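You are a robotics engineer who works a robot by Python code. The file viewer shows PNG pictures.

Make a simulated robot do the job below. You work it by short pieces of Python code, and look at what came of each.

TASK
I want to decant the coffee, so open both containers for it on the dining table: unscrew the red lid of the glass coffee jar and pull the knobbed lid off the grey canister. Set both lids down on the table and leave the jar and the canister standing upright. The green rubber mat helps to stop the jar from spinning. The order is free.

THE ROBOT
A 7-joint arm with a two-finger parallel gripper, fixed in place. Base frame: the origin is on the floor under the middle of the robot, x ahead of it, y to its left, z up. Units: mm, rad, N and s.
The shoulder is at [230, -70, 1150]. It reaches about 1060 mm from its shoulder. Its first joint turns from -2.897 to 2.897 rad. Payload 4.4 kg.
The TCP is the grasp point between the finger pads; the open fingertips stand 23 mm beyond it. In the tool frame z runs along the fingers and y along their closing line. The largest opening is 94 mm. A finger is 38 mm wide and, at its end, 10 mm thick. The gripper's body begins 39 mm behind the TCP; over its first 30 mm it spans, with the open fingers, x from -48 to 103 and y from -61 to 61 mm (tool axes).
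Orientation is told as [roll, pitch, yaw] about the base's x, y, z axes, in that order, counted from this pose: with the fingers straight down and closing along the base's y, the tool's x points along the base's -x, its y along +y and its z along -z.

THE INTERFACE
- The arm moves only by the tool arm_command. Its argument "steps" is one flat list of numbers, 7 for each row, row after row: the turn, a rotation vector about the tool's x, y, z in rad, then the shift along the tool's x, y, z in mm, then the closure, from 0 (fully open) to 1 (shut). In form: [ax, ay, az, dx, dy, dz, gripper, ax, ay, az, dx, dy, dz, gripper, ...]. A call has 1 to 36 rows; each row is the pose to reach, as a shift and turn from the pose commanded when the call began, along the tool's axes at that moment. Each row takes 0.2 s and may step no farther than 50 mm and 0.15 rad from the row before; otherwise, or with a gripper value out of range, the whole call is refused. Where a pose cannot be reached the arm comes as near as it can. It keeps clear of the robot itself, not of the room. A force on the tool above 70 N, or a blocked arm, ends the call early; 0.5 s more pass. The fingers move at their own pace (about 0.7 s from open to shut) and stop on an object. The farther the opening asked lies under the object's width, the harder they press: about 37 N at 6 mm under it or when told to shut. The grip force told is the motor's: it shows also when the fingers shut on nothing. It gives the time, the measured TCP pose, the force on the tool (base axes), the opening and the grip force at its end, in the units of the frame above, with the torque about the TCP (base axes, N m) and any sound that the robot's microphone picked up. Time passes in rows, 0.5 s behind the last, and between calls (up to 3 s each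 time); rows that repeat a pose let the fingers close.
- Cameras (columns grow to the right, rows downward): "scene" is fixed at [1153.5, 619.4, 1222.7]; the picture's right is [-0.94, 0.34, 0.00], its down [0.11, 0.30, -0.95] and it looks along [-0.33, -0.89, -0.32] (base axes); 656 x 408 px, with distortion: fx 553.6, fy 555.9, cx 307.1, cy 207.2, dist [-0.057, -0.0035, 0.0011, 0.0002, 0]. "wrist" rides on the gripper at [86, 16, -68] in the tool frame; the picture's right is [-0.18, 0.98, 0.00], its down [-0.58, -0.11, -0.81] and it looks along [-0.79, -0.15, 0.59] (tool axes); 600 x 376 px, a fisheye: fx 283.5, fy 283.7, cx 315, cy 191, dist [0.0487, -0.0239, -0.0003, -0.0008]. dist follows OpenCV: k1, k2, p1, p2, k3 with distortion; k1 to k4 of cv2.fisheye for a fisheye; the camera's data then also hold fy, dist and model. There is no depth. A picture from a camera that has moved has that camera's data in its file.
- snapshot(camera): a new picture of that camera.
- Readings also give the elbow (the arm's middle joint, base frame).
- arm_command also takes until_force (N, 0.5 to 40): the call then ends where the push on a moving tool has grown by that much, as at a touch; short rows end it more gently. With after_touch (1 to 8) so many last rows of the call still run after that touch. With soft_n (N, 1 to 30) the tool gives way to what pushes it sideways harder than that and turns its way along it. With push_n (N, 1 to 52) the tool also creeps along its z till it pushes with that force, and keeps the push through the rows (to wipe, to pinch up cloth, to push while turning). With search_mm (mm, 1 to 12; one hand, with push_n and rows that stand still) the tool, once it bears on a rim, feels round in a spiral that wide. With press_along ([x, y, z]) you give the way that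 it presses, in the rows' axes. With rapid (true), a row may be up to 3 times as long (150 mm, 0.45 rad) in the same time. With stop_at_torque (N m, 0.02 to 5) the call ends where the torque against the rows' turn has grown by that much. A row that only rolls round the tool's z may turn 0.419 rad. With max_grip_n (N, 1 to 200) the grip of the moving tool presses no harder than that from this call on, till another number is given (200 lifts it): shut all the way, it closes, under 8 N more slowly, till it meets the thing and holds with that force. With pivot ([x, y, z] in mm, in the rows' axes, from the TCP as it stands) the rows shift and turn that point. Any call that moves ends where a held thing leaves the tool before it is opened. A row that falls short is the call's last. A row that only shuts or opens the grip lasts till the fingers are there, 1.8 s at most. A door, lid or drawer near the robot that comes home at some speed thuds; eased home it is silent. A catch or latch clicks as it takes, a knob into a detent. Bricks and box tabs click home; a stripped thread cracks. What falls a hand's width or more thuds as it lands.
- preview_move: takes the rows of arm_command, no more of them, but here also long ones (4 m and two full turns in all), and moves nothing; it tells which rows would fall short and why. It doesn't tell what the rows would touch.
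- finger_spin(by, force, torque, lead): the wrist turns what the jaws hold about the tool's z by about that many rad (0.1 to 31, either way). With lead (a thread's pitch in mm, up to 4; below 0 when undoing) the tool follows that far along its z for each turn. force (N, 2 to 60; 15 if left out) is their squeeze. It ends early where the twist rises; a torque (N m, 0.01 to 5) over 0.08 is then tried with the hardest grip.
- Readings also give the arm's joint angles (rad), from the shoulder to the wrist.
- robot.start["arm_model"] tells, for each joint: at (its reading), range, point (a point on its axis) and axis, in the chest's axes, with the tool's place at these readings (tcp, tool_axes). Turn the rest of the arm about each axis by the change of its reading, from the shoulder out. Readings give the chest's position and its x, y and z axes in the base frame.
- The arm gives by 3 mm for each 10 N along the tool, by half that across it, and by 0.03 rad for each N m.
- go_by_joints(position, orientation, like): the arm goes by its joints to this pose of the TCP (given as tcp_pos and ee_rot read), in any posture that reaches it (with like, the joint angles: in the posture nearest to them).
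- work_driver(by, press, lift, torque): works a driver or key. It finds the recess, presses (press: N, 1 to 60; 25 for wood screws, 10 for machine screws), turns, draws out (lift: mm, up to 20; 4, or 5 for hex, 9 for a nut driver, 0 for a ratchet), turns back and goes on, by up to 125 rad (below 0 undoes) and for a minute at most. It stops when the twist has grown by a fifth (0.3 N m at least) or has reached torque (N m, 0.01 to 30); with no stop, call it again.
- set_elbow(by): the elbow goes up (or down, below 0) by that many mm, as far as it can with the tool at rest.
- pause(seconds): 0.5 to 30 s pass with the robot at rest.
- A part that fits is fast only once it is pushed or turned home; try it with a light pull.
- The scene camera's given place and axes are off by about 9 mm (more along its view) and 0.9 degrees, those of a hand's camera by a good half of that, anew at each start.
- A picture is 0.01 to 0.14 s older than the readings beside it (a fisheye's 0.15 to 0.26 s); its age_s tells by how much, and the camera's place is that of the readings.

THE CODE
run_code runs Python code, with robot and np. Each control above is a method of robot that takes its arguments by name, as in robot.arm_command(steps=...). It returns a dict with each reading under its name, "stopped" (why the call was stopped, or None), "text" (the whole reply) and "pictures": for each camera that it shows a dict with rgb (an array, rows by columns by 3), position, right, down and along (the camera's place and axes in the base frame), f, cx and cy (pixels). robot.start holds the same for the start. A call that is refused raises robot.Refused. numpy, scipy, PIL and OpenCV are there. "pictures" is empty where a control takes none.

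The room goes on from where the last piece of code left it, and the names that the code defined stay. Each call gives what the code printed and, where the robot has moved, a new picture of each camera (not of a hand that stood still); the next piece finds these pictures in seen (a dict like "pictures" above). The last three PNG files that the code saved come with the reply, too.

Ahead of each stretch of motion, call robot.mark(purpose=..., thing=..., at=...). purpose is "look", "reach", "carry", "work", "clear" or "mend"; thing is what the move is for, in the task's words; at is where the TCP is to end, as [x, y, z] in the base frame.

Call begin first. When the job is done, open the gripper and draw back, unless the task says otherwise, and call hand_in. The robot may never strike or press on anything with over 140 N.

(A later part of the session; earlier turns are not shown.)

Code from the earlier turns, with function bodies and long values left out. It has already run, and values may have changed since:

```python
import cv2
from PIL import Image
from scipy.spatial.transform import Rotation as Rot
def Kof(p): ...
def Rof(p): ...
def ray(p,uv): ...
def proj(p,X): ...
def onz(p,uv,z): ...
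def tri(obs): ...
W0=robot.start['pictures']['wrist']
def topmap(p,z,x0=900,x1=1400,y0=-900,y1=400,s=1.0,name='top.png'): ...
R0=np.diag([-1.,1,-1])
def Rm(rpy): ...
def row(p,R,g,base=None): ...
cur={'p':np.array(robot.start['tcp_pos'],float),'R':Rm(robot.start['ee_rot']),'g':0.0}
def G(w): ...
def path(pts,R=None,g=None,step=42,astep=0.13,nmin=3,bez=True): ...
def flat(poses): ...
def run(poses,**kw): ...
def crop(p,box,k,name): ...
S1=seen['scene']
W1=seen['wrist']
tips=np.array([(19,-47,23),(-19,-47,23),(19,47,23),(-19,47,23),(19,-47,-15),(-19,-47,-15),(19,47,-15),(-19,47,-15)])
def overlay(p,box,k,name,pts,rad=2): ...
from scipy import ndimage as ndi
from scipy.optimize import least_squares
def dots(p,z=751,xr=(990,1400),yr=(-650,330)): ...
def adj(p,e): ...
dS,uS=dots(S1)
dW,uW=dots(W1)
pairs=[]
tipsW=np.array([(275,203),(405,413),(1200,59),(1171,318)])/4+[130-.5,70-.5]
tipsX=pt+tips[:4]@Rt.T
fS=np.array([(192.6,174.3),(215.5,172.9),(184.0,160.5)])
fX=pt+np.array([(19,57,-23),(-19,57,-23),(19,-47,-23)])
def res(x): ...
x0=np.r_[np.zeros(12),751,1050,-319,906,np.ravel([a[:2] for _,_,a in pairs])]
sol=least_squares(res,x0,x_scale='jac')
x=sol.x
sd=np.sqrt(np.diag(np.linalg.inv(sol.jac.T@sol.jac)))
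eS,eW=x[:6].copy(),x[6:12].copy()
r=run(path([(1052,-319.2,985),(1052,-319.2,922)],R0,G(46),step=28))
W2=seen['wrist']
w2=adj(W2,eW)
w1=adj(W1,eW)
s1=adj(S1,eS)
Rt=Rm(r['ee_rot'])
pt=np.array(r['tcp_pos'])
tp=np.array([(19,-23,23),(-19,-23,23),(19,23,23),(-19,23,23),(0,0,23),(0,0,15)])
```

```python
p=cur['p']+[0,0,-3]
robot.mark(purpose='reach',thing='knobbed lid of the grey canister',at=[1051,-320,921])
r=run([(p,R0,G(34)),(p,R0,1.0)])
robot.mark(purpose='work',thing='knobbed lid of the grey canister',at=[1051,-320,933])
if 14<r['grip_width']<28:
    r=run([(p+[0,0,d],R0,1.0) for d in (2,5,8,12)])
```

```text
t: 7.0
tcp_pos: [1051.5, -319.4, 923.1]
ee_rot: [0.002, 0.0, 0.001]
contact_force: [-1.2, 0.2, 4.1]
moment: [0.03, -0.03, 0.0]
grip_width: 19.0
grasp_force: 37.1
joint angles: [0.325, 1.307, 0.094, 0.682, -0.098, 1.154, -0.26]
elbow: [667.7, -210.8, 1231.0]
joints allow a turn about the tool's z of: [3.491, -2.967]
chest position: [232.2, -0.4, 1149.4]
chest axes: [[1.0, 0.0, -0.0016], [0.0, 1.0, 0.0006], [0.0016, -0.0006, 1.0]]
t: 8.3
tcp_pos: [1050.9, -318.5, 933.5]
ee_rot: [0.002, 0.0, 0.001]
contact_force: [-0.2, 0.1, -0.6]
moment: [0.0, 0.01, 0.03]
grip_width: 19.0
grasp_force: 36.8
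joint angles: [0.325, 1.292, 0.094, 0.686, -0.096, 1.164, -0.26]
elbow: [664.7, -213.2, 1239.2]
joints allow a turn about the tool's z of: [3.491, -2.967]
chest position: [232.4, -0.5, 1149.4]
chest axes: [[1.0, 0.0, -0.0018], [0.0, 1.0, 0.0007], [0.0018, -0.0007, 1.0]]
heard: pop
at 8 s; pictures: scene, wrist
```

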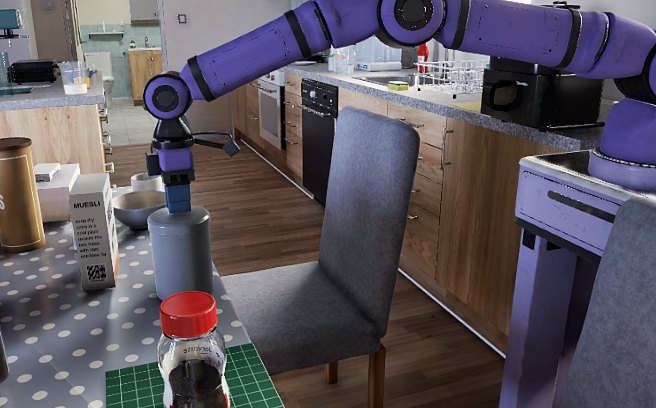

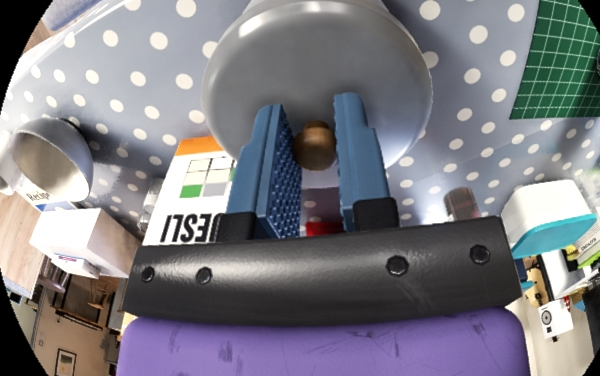

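```python
def poly(pts,R=None,g=None,rad=30,step=40,astep=0.13,nmin=3,rspan=(0,1),gspan=(0,1)):
    R=cur['R'] if R is None else R; g=cur['g'] if g is None else g
    P=[cur['p']]+[np.array(q,float) for q in pts];C=[P[0]]
    rad=np.broadcast_to(rad,(max(len(P)-2,1),))
    for i in range(1,len(P)-1):
        a=P[i-1]-P[i];b=P[i+1]-P[i];la,lb=np.linalg.norm(a),np.linalg.norm(b)
        A=P[i]+a/la*min(rad[i-1],la*(1 if i==1 else .5));B=P[i]+b/lb*min(rad[i-1],lb*(1 if i==len(P)-2 else .5))
        C+=[(1-t)**2*A+2*t*(1-t)*P[i]+t*t*B for t in np.linspace(0,1,30)]
    C=np.array(C+[P[-1]]);s=np.r_[0,np.cumsum(np.linalg.norm(np.diff(C,axis=0),axis=1))];L=s[-1]
    rv=Rot.from_matrix(cur['R'].T@R).as_rotvec();A=np.linalg.norm(rv)/(rspan[1]-rspan[0])
    for N in range(nmin,80):
        k=np.arange(N)+0.5;w=np.minimum(1,np.minimum(k,N-k)/2.5);u=np.cumsum(w)/w.sum();m=w.max()/w.sum()
        if m*L<=step and m*A<=astep: break
    f=lambda ui,sp: float(np.clip((ui-sp[0])/(sp[1]-sp[0]),0,1))
    return [(np.array([np.interp(ui*L,s,C[:,j]) for j in range(3)]),cur['R']@Rot.from_rotvec(rv*f(ui,rspan)).as_matrix(),float(np.clip(cur['g']+(g-cur['g'])*f(ui,gspan),0,1))) for ui in u]
d=ray(s1,(178,240));o=s1['position'];print('skirt low edge',o+d*((-266-o[1])/d[1]))
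print('mat far corner',onz(adj(W0,eW),(548,175),755))
for tgt in [(1040,255,780),(1030,265,780)]: print(tgt,robot.preview_move(steps=row((1000,0,950),R0,1)+row(tgt,R0,1))['text'])
ps=poly([(1052,-319.2,975),(1068,-178,975),(1068,-178,822)],rad=[25,30],step=32)
pv=robot.preview_move(steps=flat(ps))['text'];print(len(ps),pv)
if pv.startswith('every'):
    robot.mark(purpose='carry',thing='knobbed lid of the grey canister',at=[1068,-178,803])
    r=run(ps)
```

```text
skirt low edge [1060.783 -266.     872.906]
mat far corner [983.812 195.464 755.   ]
(1040, 255, 780) would fall short: row 2 (row 2: the arm is stretched; short by 14.0 mm and 0.0 rad; no clear posture reaches the last pose from here; it does with the tool turned by [0.367, -0.367, 0.0] rad about the base axes)
(1030, 265, 780) every row is in reach
13 every row is in reach
t: 11.2
tcp_pos: [1067.3, -177.0, 824.9]
ee_rot: [0.002, 0.002, 0.002]
contact_force: [-0.2, 0.6, -1.2]
moment: [-0.02, -0.02, 0.02]
grip_width: 19.0
grasp_force: 37.3
joint angles: [0.152, 1.41, 0.077, 0.712, -0.087, 1.021, -0.094]
elbow: [693.7, -139.3, 1182.5]
joints allow a turn about the tool's z of: [3.316, -3.142]
chest position: [232.5, -0.2, 1149.4]
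chest axes: [[1.0, 0.0, -0.0018], [0.0, 1.0, 0.0004], [0.0018, -0.0004, 1.0]]
at 11 s; pictures: scene, wrist
```

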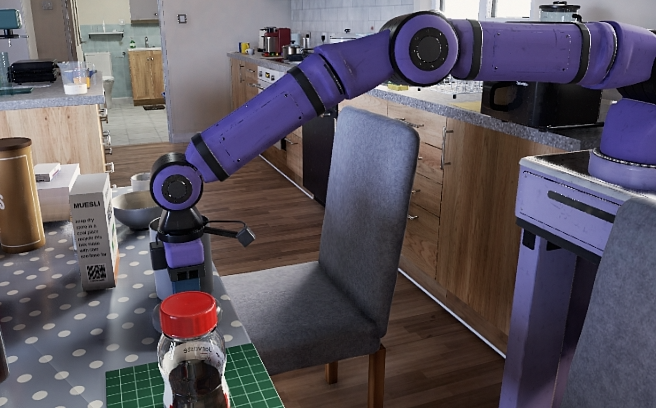

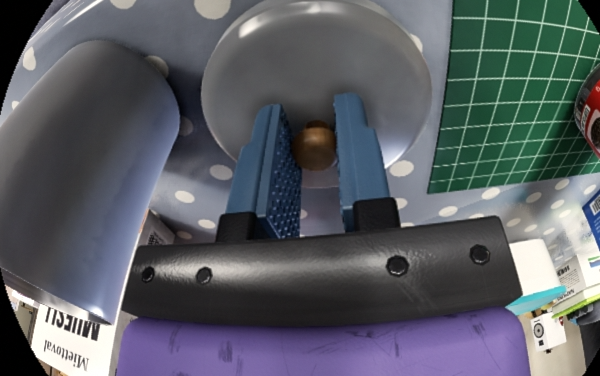

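```python
S3=seen['scene'];W3=seen['wrist'];r3=r
p=cur['p'].copy()
r=run([(p+[0,0,-d],R0,1.0) for d in (5,10,14,17,19.5,22,24,26,28,30,32,34)],until_force=3)
```

```text
t: 13.5
tcp_pos: [1068.6, -179.2, 803.4]
ee_rot: [0.002, 0.0, 0.002]
contact_force: [1.2, -0.4, -0.2]
moment: [-0.03, 0.04, 0.0]
grip_width: 19.0
grasp_force: 37.0
joint angles: [0.154, 1.457, 0.077, 0.665, -0.087, 1.023, -0.098]
elbow: [694.4, -138.0, 1164.3]
joints allow a turn about the tool's z of: [3.316, -3.142]
chest position: [232.5, -0.2, 1149.4]
chest axes: [[1.0, 0.0, -0.0018], [0.0, 1.0, 0.0005], [0.0018, -0.0005, 1.0]]
stopped in row 9: the force on the tool changed by as much as was asked; the commanded pose now lies on the row's line, as far along as the tool got
at 13 s; pictures: scene, wrist
```

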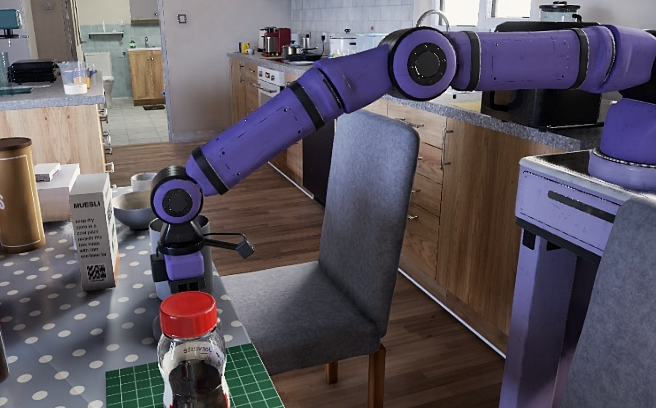

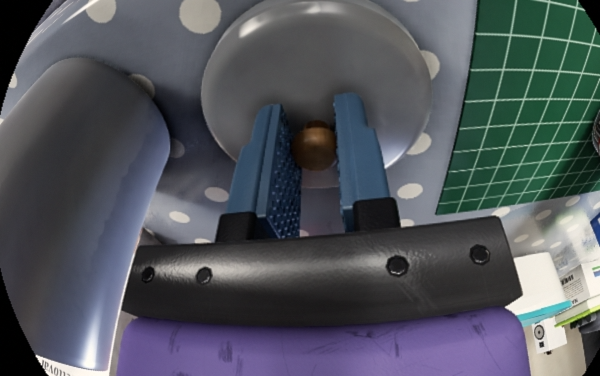

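```python
topmap(w1,756,x0=950,x1=1300,y0=-150,y1=300,s=2.5)
for z in (915,920,925,930): 
    print(z,onz(s1,(187.7,303.3),z), np.linalg.norm(onz(s1,(159.6,308),z)-onz(s1,(215.8,300),z)))
Rj=Rm([0,0,-2.7])
save=dict(cur)
p=cur['p'].copy();cur['g']=G(44)
ps=[(p,cur['R'],G(44))]+poly([(1068,-179,1000),(1087,55,1000)],Rj,0,rad=70,astep=0.145,rspan=(0.1,1),gspan=(0.1,0.7))
cur.update(save)
print(len(ps),robot.preview_move(steps=flat(ps))['text'])
for q,R,g in ps: print(q.round(),round(Rot.from_matrix(R@R0.T).as_rotvec()[2],2),round(g,2))
```

```text
915 [1087.672   40.419  915.   ] 64.196216832954
920 [1088.695   49.808  920.   ] 63.15913936061218
925 [1089.719   59.197  925.   ] 62.12206188827062
930 [1090.743   68.587  930.   ] 61.08498441592904
25 every row is in reach
[1069. -179.  803.] 0.0 0.53
[1069. -179.  807.] 0.0 0.53
[1069. -179.  818.] 0.0 0.53
[1068. -179.  837.] 0.0 0.53
[1068. -179.  856.] -0.09 0.51
[1068. -179.  875.] -0.23 0.46
[1068. -179.  893.] -0.36 0.42
[1068. -179.  912.] -0.5 0.38
[1068. -179.  931.] -0.64 0.34
[1068. -177.  950.] -0.78 0.3
[1069. -172.  967.] -0.92 0.26
[1069. -161.  983.] -1.06 0.22
[1071. -146.  993.] -1.2 0.18
[1072. -128.  998.] -1.34 0.14
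[1074. -109. 1000.] -1.48 0.1
[1075.  -91. 1000.] -1.62 0.05
[1077.  -72. 1000.] -1.75 0.01
[1078.  -53. 1000.] -1.89 0.0
[1080.  -35. 1000.] -2.03 0.0
[1081.  -16. 1000.] -2.17 0.0
[1083.    3. 1000.] -2.31 0.0
[1084.   21. 1000.] -2.45 0.0
[1086.   40. 1000.] -2.59 0.0
[1087.   51. 1000.] -2.67 0.0
[1087.   55. 1000.] -2.7 0.0
at 13 s; pictures: scene, wrist, top.png
```

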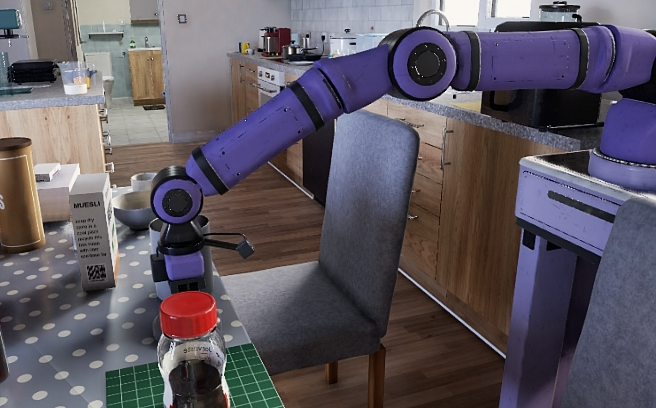

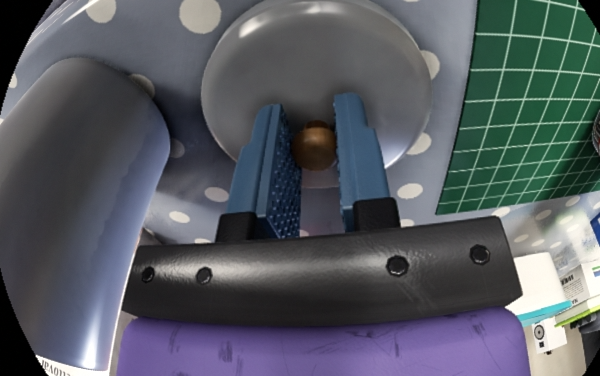

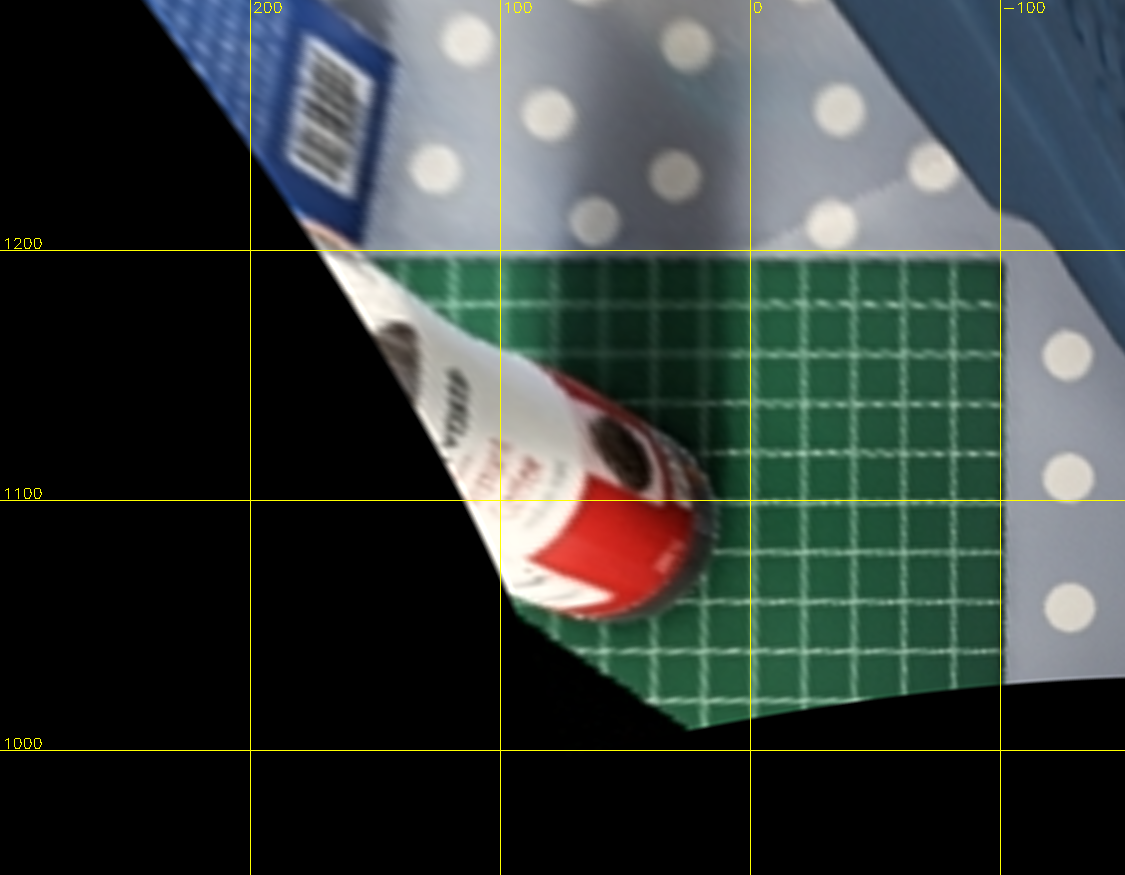

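```python
robot.mark(purpose='clear',thing='knobbed lid of the grey canister',at=[1068,-179,850])
p=cur['p'].copy()
r=run([(p,cur['R'],G(44))]+[(p+[0,0,d],cur['R'],G(44)) for d in (10,30,48)])
cur.update(p=np.array(r['tcp_pos'],float),R=Rm(r['ee_rot']))
robot.mark(purpose='reach',thing='red lid of the glass coffee jar',at=[1088,48,985])
r=run(poly([(1068,-179,995),(1088,48,985)],Rj,0,rad=80,astep=0.147,rspan=(0,1),gspan=(0.0,0.7)))
```

```text
t: 15.0
tcp_pos: [1065.5, -177.4, 849.5]
ee_rot: [0.002, 0.002, 0.0]
contact_force: [-0.2, -0.4, 0.1]
moment: [0.0, -0.01, -0.04]
grip_width: 44.0
grasp_force: 0.1
joint angles: [0.155, 1.367, 0.077, 0.742, -0.086, 1.035, -0.096]
elbow: [688.7, -140.0, 1205.1]
joints allow a turn about the tool's z of: [3.316, -3.142]
chest position: [232.5, -0.2, 1149.4]
chest axes: [[1.0, 0.0, -0.0018], [0.0, 1.0, 0.0005], [0.0018, -0.0005, 1.0]]
t: 19.5
tcp_pos: [1089.7, 48.5, 985.4]
ee_rot: [0.003, 0.0, -2.704]
contact_force: [-0.8, -0.4, 0.5]
moment: [0.03, 0.02, 0.01]
grip_width: 93.6
grasp_force: 0.1
joint angles: [-0.243, 1.297, -0.391, 0.592, 0.387, 1.295, 2.724]
elbow: [676.9, 24.0, 1238.9]
joints allow a turn about the tool's z of: [0.349, -5.934]
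chest position: [233.0, -0.6, 1149.2]
chest axes: [[1.0, 0.0, -0.0018], [0.0, 1.0, 0.0], [0.0018, 0.0, 1.0]]
at 20 s; pictures: scene, wrist
```

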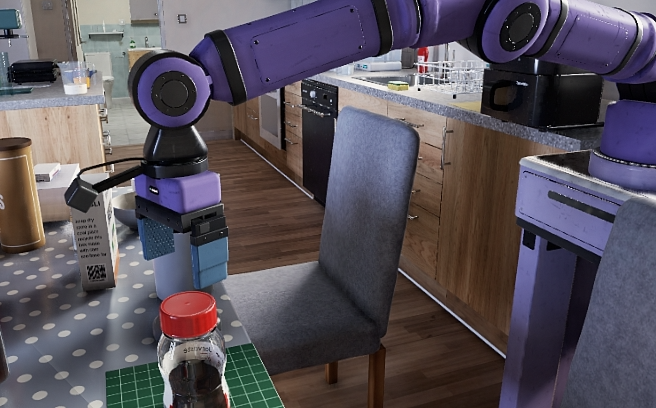

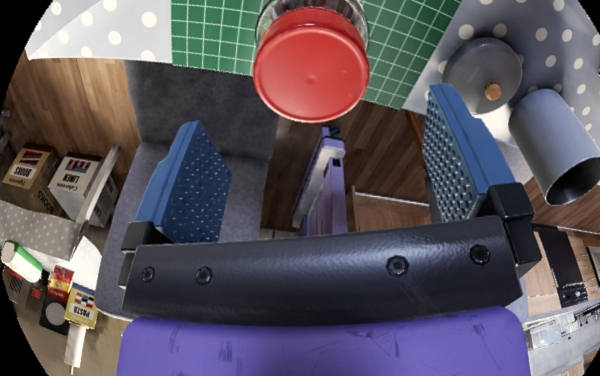

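```python
S4=seen['scene'];W4=seen['wrist'];r4=r;w4=adj(W4,eW)
C,e=tri([(s1,(187.2,302.8)),(w4,(310.8,78))]);print(C,e)
print(tri([(S4,(187.2,302.8)),(W4,(310.8,78))]))
th=np.linspace(0,2*np.pi,36,endpoint=False)
circ=lambda c,rr: np.array(c)+np.c_[rr*np.cos(th),rr*np.sin(th),0*th]
pts=np.r_[circ(C,31.5),circ(C-[0,0,24],31.5),[C]]
overlay(W4,(235,0,395,135),7,'a.png',proj(w4,pts))
Rt=Rm(r['ee_rot']);pt=np.array(r['tcp_pos'])
overlay(S4,(130,230,240,350),8,'b.png',proj(s1,np.r_[pts,pt+np.array([(19,-57,23),(-19,-57,23),(19,-47,23),(19,47,23),(-19,47,23)])@Rt.T]))
topmap(w4,753,x0=930,x1=1250,y0=-400,y1=450,s=1.8)
```

```text
[1090.044   47.665  918.795] [array([-0.9,  0.8]), array([-0.1,  2.4])]
(array([1090.924,   48.484,  915.98 ]), [array([-1.2,  1. ]), array([-0.1,  3. ])])
at 20 s; pictures: a.png, b.png, top.png
```

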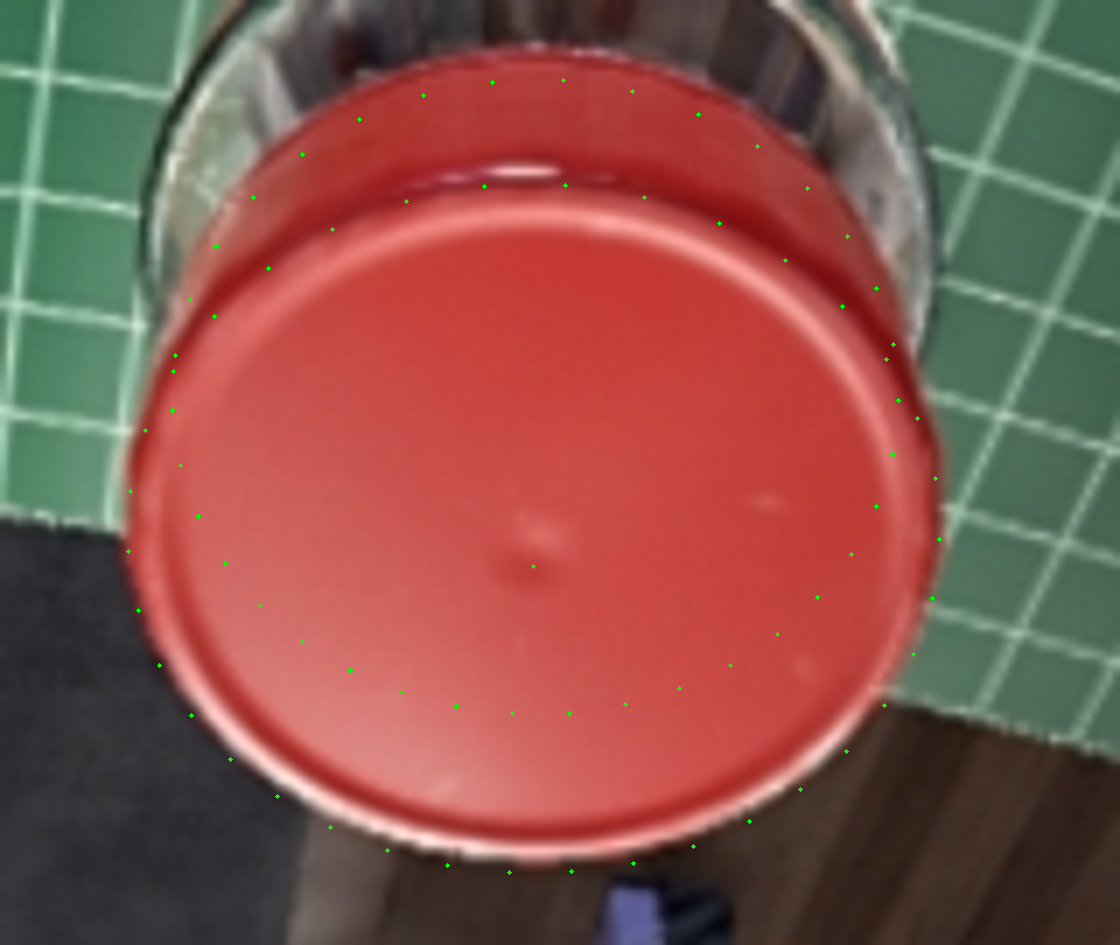

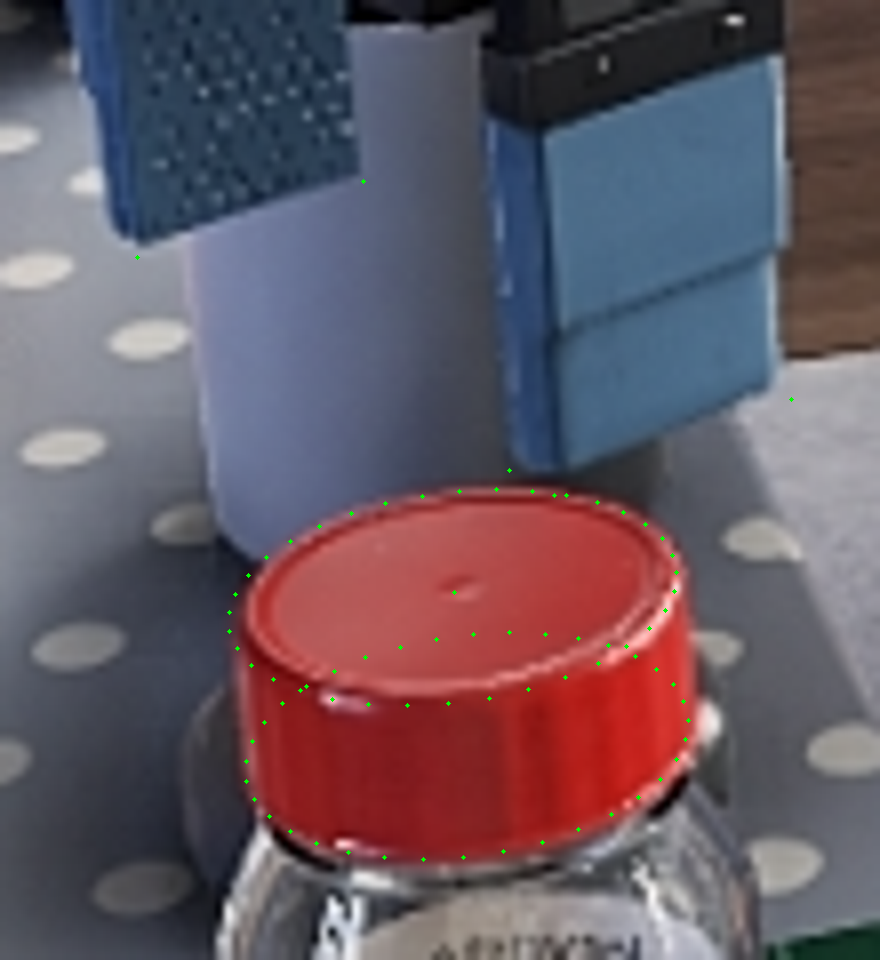

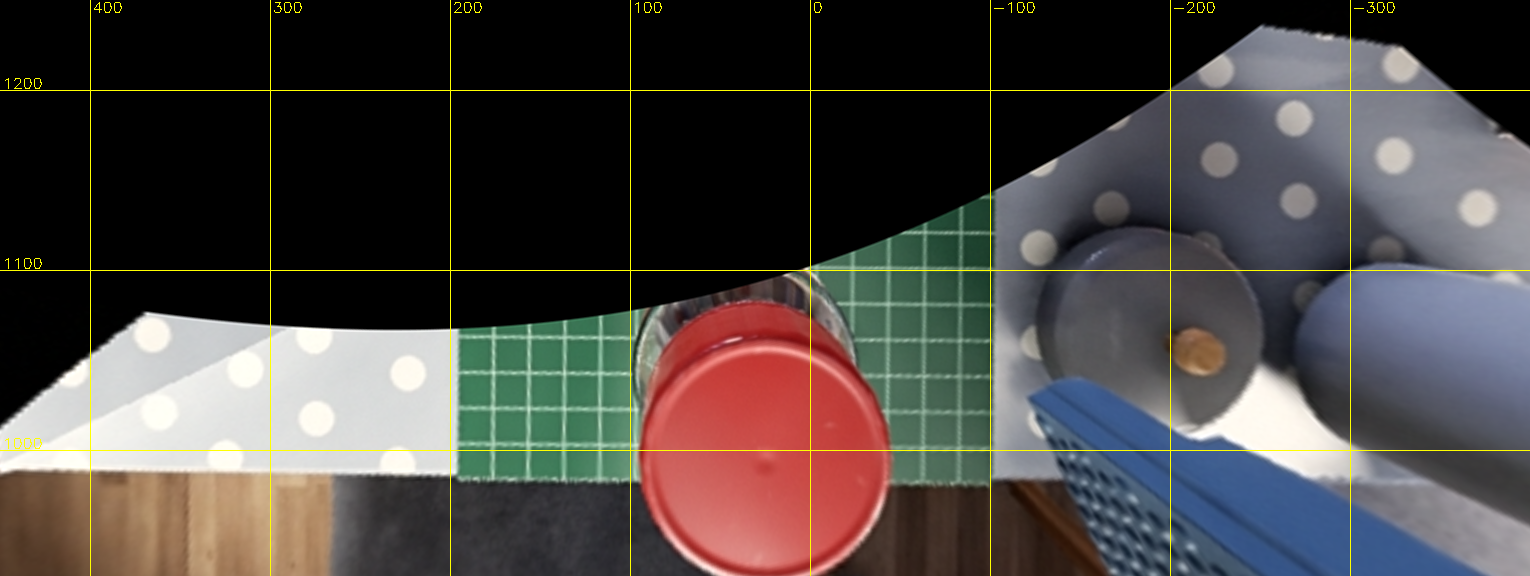

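```python
off=np.array(r['tcp_pos'])-cur['p'];print(off)
robot.mark(purpose='reach',thing='red lid of the glass coffee jar',at=[1090,48,920])
r=run(poly([np.array([1090.3,48,918.5])-off],Rj,G(82),step=25))
```

```text
[1.7 0.5 0.4]
t: 21.2
tcp_pos: [1091.4, 47.3, 917.8]
ee_rot: [0.008, 0.003, -2.701]
contact_force: [0.2, -0.6, 0.5]
moment: [-0.01, -0.02, -0.01]
grip_width: 81.5
grasp_force: 0.0
joint angles: [-0.239, 1.377, -0.382, 0.583, 0.393, 1.216, 2.723]
elbow: [688.2, 22.0, 1202.0]
joints allow a turn about the tool's z of: [0.349, -5.934]
chest position: [233.1, -0.6, 1149.2]
chest axes: [[1.0, 0.0, -0.0018], [0.0, 1.0, 0.0], [0.0018, 0.0, 1.0]]
at 21 s; pictures: scene, wrist
```

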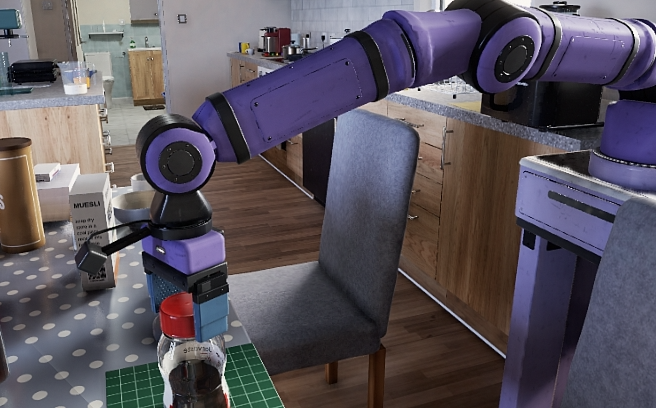

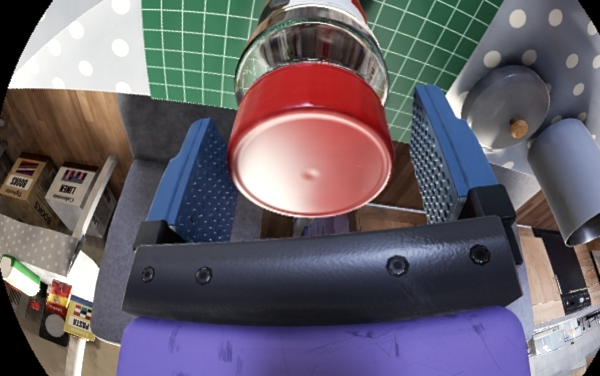

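```python
S5=seen['scene'];W5=seen['wrist'];r5=r;w5=adj(W5,eW)
Rt=Rm(r['ee_rot']);pt=np.array(r['tcp_pos'])
for o in ([(w4,(310.8,78)),(w5,(310.5,174.5))],[(s1,(187.2,302.8)),(w4,(310.8,78)),(w5,(310.5,174.5))],[(s1,(187.2,302.8)),(w5,(310.5,174.5))]):
    C,e=tri(o);print(C,e,'in tool',Rt.T@(C-pt))
tp=np.array([(19,-40.8,23),(-19,-40.8,23),(19,40.8,23),(-19,40.8,23),(0,0,0)])
overlay(W5,(180,40,460,240),5,'a.png',proj(w5,np.r_[circ(C,32),circ(C-[0,0,25],32),[C],pt+tp@Rt.T]))
overlay(S5,(130,260,250,408),7,'b.png',proj(s1,np.r_[pt+tp@Rt.T]))
```

```text
[1089.753   47.877  915.86 ] [array([-0.5,  0. ]), array([0.8, 0. ])] in tool [-1.25  -1.24   1.926]
[1090.27    47.872  918.022] [array([-1. ,  1.5]), array([-0.3,  1.3]), array([1.1, 3.6])] in tool [-0.777 -0.997 -0.232]
[1089.887   47.876  918.134] [array([-0.7,  1.4]), array([0.9, 4.5])] in tool [-1.122 -1.163 -0.347]
at 21 s; pictures: a.png, b.png
```

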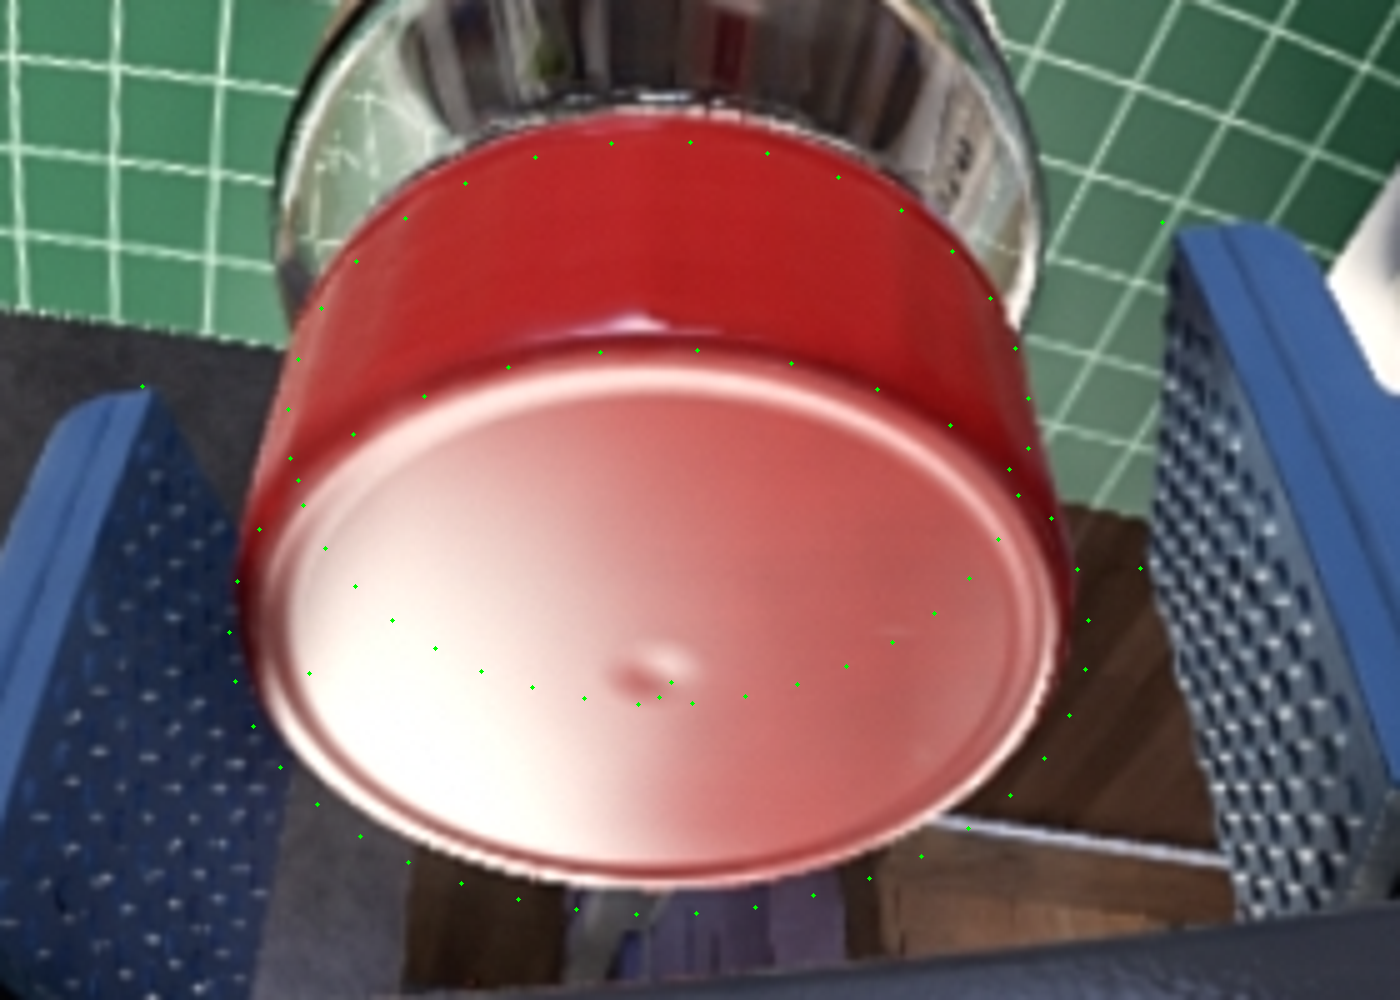

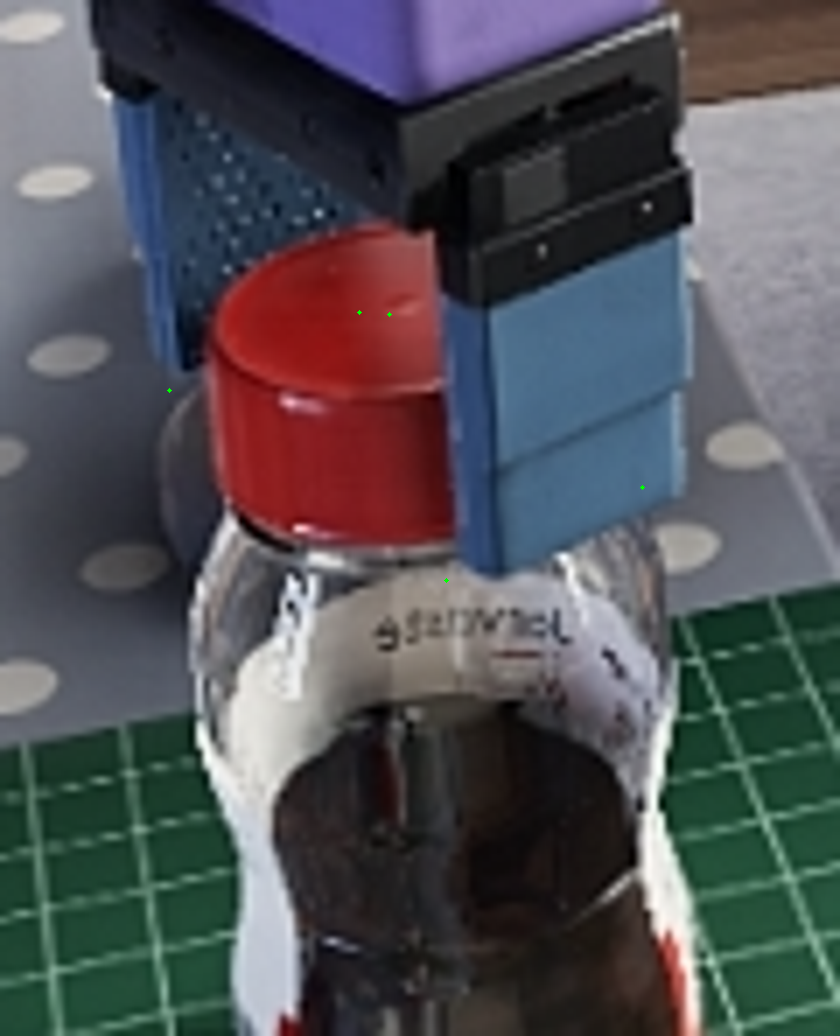

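```python
p=cur['p']+[-1.6,0.6,0]
r=run([(p,Rj,G(74)),(p,Rj,1.0)])
```

```text
t: 22.5
tcp_pos: [1088.1, 48.2, 916.7]
ee_rot: [0.007, 0.001, -2.699]
contact_force: [-0.2, 0.8, 0.1]
moment: [0.05, -0.06, 0.03]
grip_width: 63.6
grasp_force: 36.5
joint angles: [-0.241, 1.372, -0.38, 0.595, 0.394, 1.21, 2.719]
elbow: [681.9, 26.6, 1203.8]
joints allow a turn about the tool's z of: [0.349, -5.934]
chest position: [233.1, -0.5, 1149.2]
chest axes: [[1.0, 0.0, -0.0019], [0.0, 1.0, 0.0], [0.0019, 0.0, 1.0]]
at 22 s; pictures: scene, wrist
```

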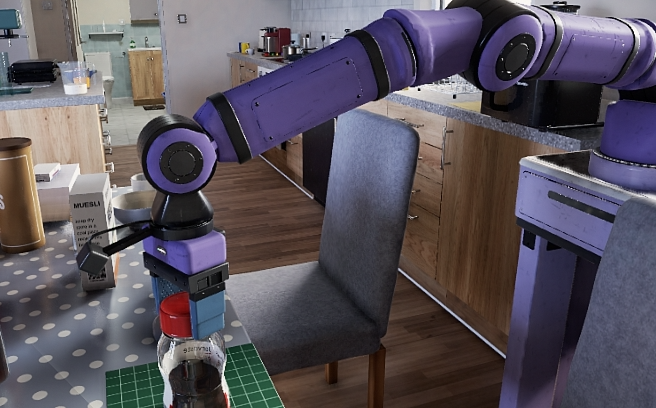

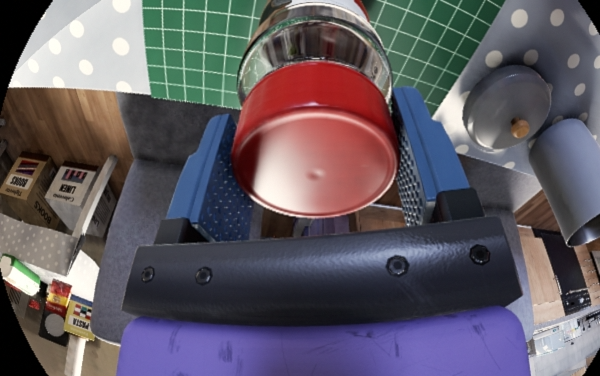

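```python
S6=seen['scene'];W6=seen['wrist'];r6=r;pc=cur['p'].copy()
robot.mark(purpose='work',thing='red lid of the glass coffee jar',at=[1089,48,917])
angs=[0,0,0,0,0,0.03,0.08,0.15,0.23,0.32,0.42,0.52,0.6]
r=robot.arm_command(steps=[v for a in angs for v in (0,0,-a,0,0,0,1)],push_n=38);print(r['text'])
s=robot.snapshot(camera='scene')['pictures']['scene']
def pair(ps,box,k,name):
    x0,y0,x1,y1=box
    im=np.hstack([p['rgb'][y0:y1,x0:x1] for p in ps]);Image.fromarray(im).resize((int(im.shape[1]*k),int(im.shape[0]*k)),Image.BICUBIC).save(name)
pair([S6,s],(130,260,250,408),6,'a.png')
```

```text
t: 25.6
tcp_pos: [1090.0, 48.2, 917.0]
ee_rot: [0.008, 0.004, -2.105]
contact_force: [-3.1, -0.6, 38.0]
moment: [0.06, 0.06, -0.06]
grip_width: 63.6
grasp_force: 37.2
joint angles: [-0.215, 1.381, -0.298, 0.562, 0.311, 1.215, 2.152]
elbow: [689.6, 18.2, 1198.9]
joints allow a turn about the tool's z of: [0.873, -5.411]
chest position: [230.1, -0.4, 1149.3]
chest axes: [[1.0, 0.0, -0.0003], [0.0, 1.0, 0.0001], [0.0003, -0.0001, 1.0]]
at 26 s; pictures: scene, wrist, a.png
```

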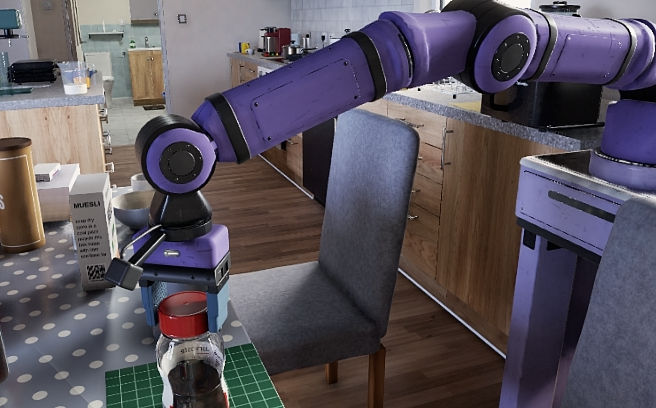

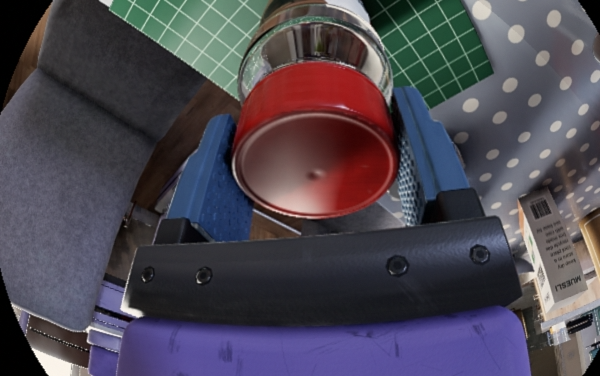

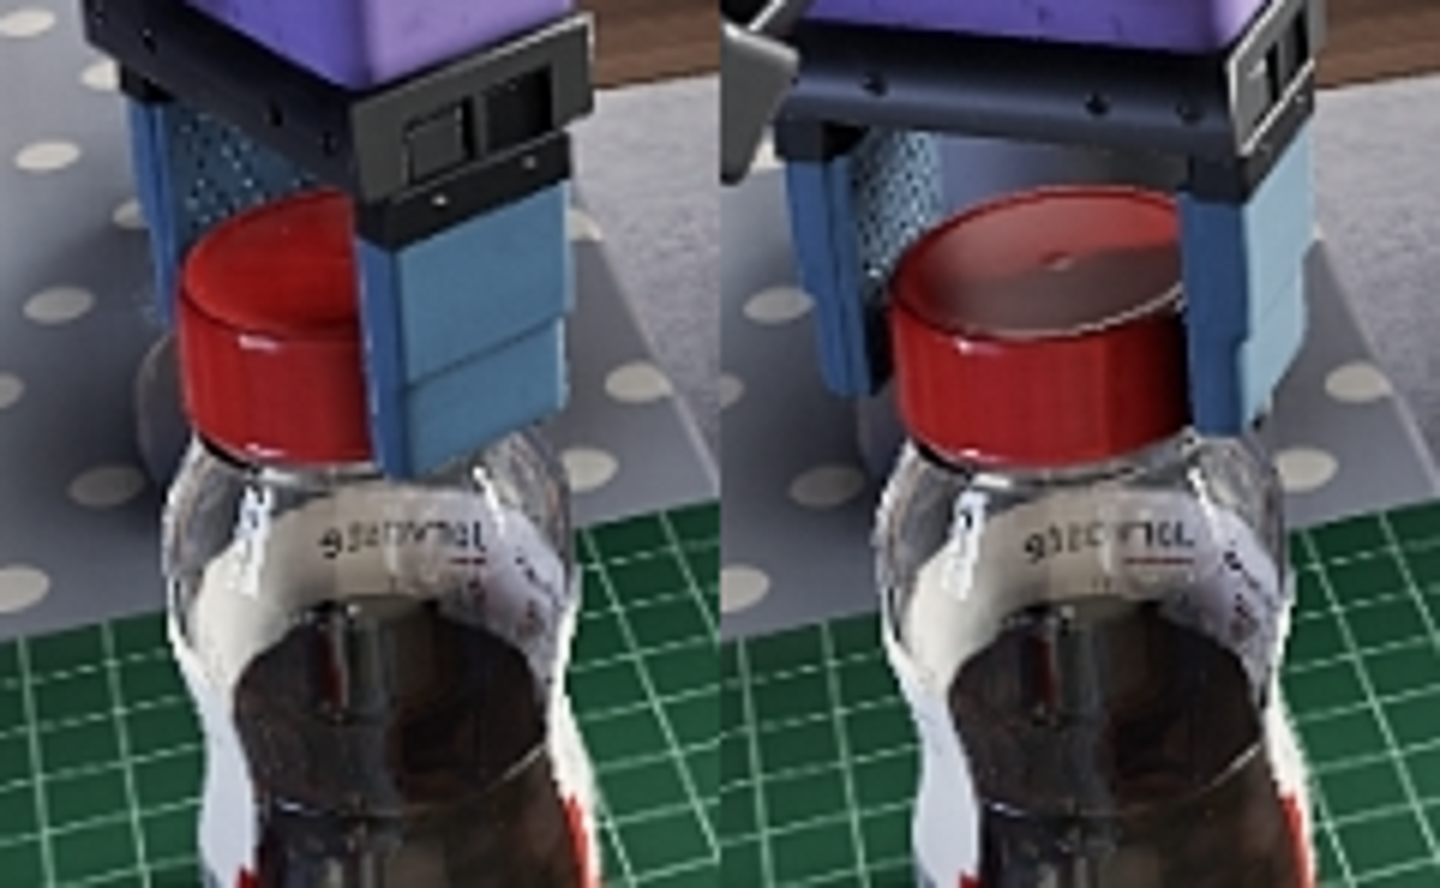

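```python
S7=seen['scene']
w=np.r_[0.05,0.12,0.2,[0.27]*17,0.16,0.08];angs=np.cumsum(w);print(angs[-1])
st=[float(v) for a in angs for v in (0,0,-a,0,0,0,1)]
pv=robot.preview_move(steps=st)['text'];print(pv)
if pv.startswith('every'):
    r=robot.arm_command(steps=st,push_n=12);print(r['text'])
    s=robot.snapshot(camera='scene')['pictures']['scene']
    pair([S7,s],(130,260,250,408),6,'a.png')
```

```text
5.199999999999999
every row is in reach
t: 30.6
tcp_pos: [1089.8, 49.9, 920.7]
ee_rot: [0.005, 0.008, 3.094]
contact_force: [0.2, 1.3, 12.1]
moment: [0.02, 0.08, -0.09]
grip_width: 63.6
grasp_force: 37.2
joint angles: [-0.03, 1.374, 0.407, 0.593, -0.433, 1.216, -2.826]
elbow: [692.5, -43.6, 1204.8]
joints allow a turn about the tool's z of: [6.109, -0.175]
chest position: [232.0, -0.9, 1148.4]
chest axes: [[1.0, 0.0, -0.0014], [0.0, 1.0, 0.0001], [0.0014, -0.0001, 1.0]]
at 31 s; pictures: scene, wrist, a.png
```

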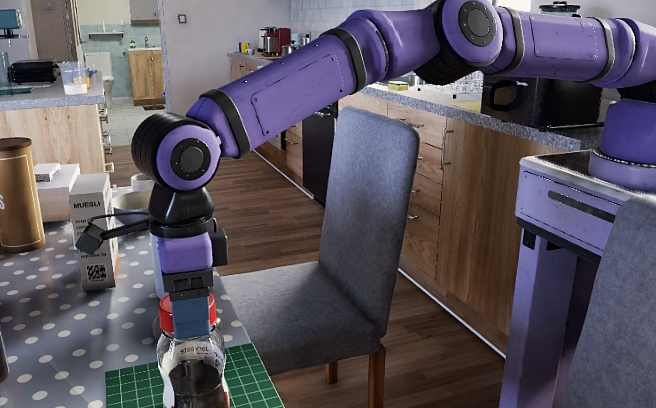

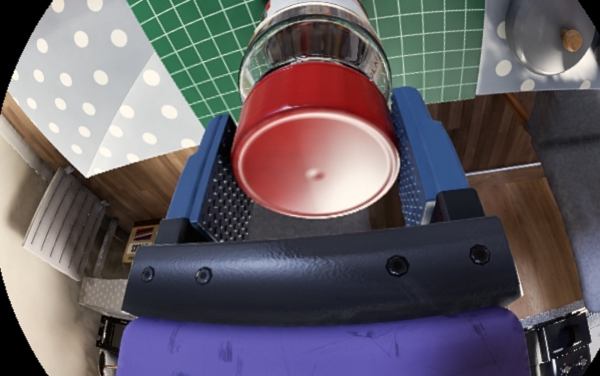

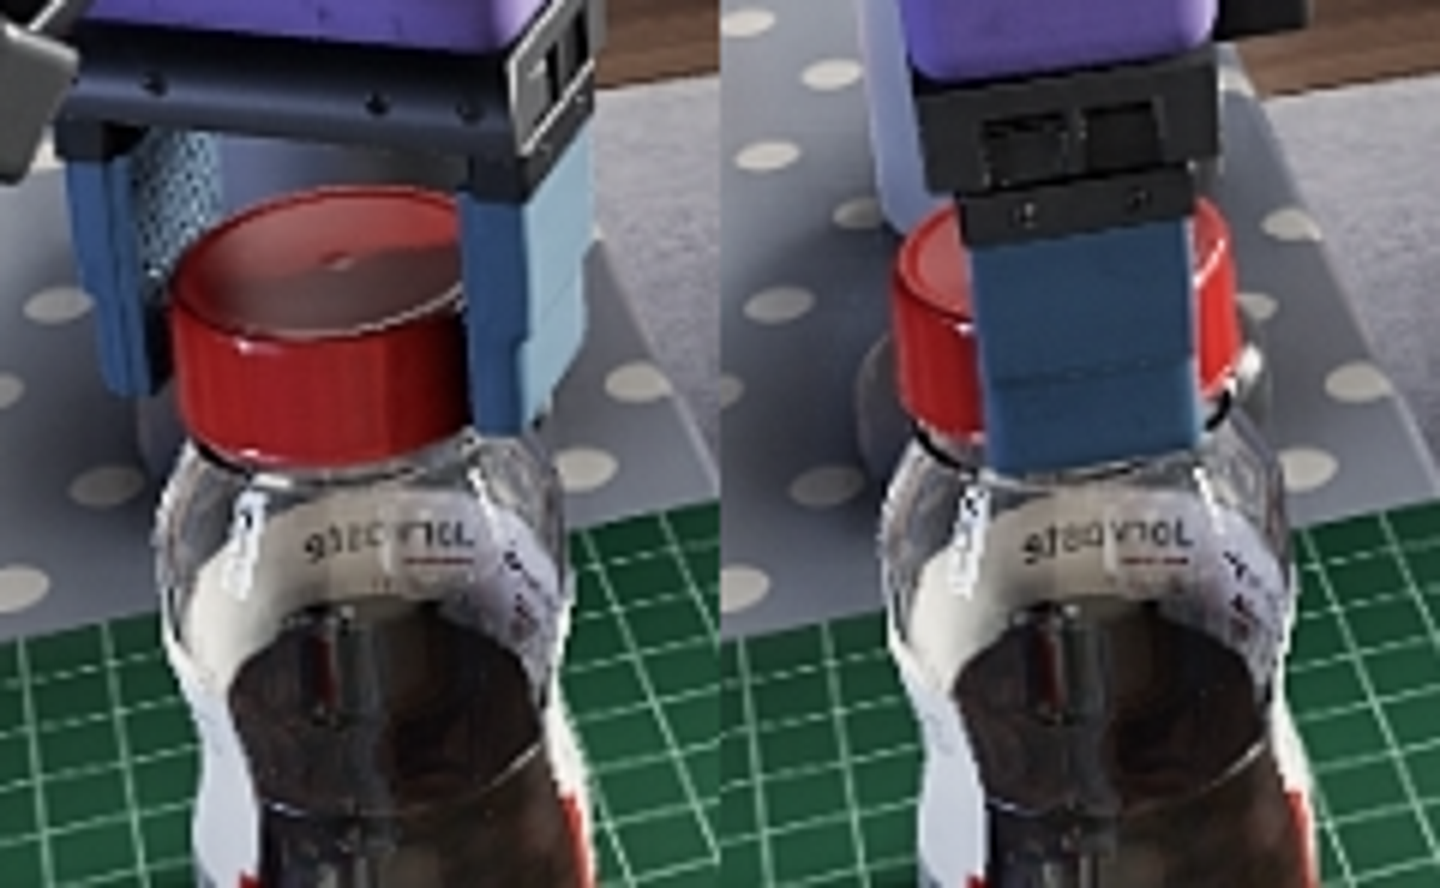

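```python
S8=seen['scene'];W8=seen['wrist']
robot.mark(purpose='work',thing='red lid of the glass coffee jar',at=[1089,49,925])
r=robot.arm_command(steps=[float(v) for d in (3,6,8.5,8.5,8.5) for v in (0,0,0,0,0,-d,1)]);print(r['text'])
s=robot.snapshot(camera='scene')['pictures']['scene']
pair([S8,s],(130,260,250,408),6,'a.png')
```

```text
t: 31.6
tcp_pos: [1087.6, 49.3, 921.7]
ee_rot: [0.002, 0.005, 3.099]
contact_force: [0.7, -0.2, 0.6]
mean force: [0.12, 0.82, -0.04]
moment: [0.04, 0.0, -0.01]
grip_width: 63.6
grasp_force: 36.8
joint angles: [-0.028, 1.367, 0.408, 0.602, -0.433, 1.215, -2.827]
elbow: [694.6, -38.7, 1208.7]
joints allow a turn about the tool's z of: [6.109, -0.175]
chest position: [232.5, -0.9, 1148.3]
chest axes: [[1.0, 0.0, -0.0018], [0.0, 1.0, 0.0001], [0.0018, -0.0001, 1.0]]
at 32 s; pictures: scene, wrist, a.png
```

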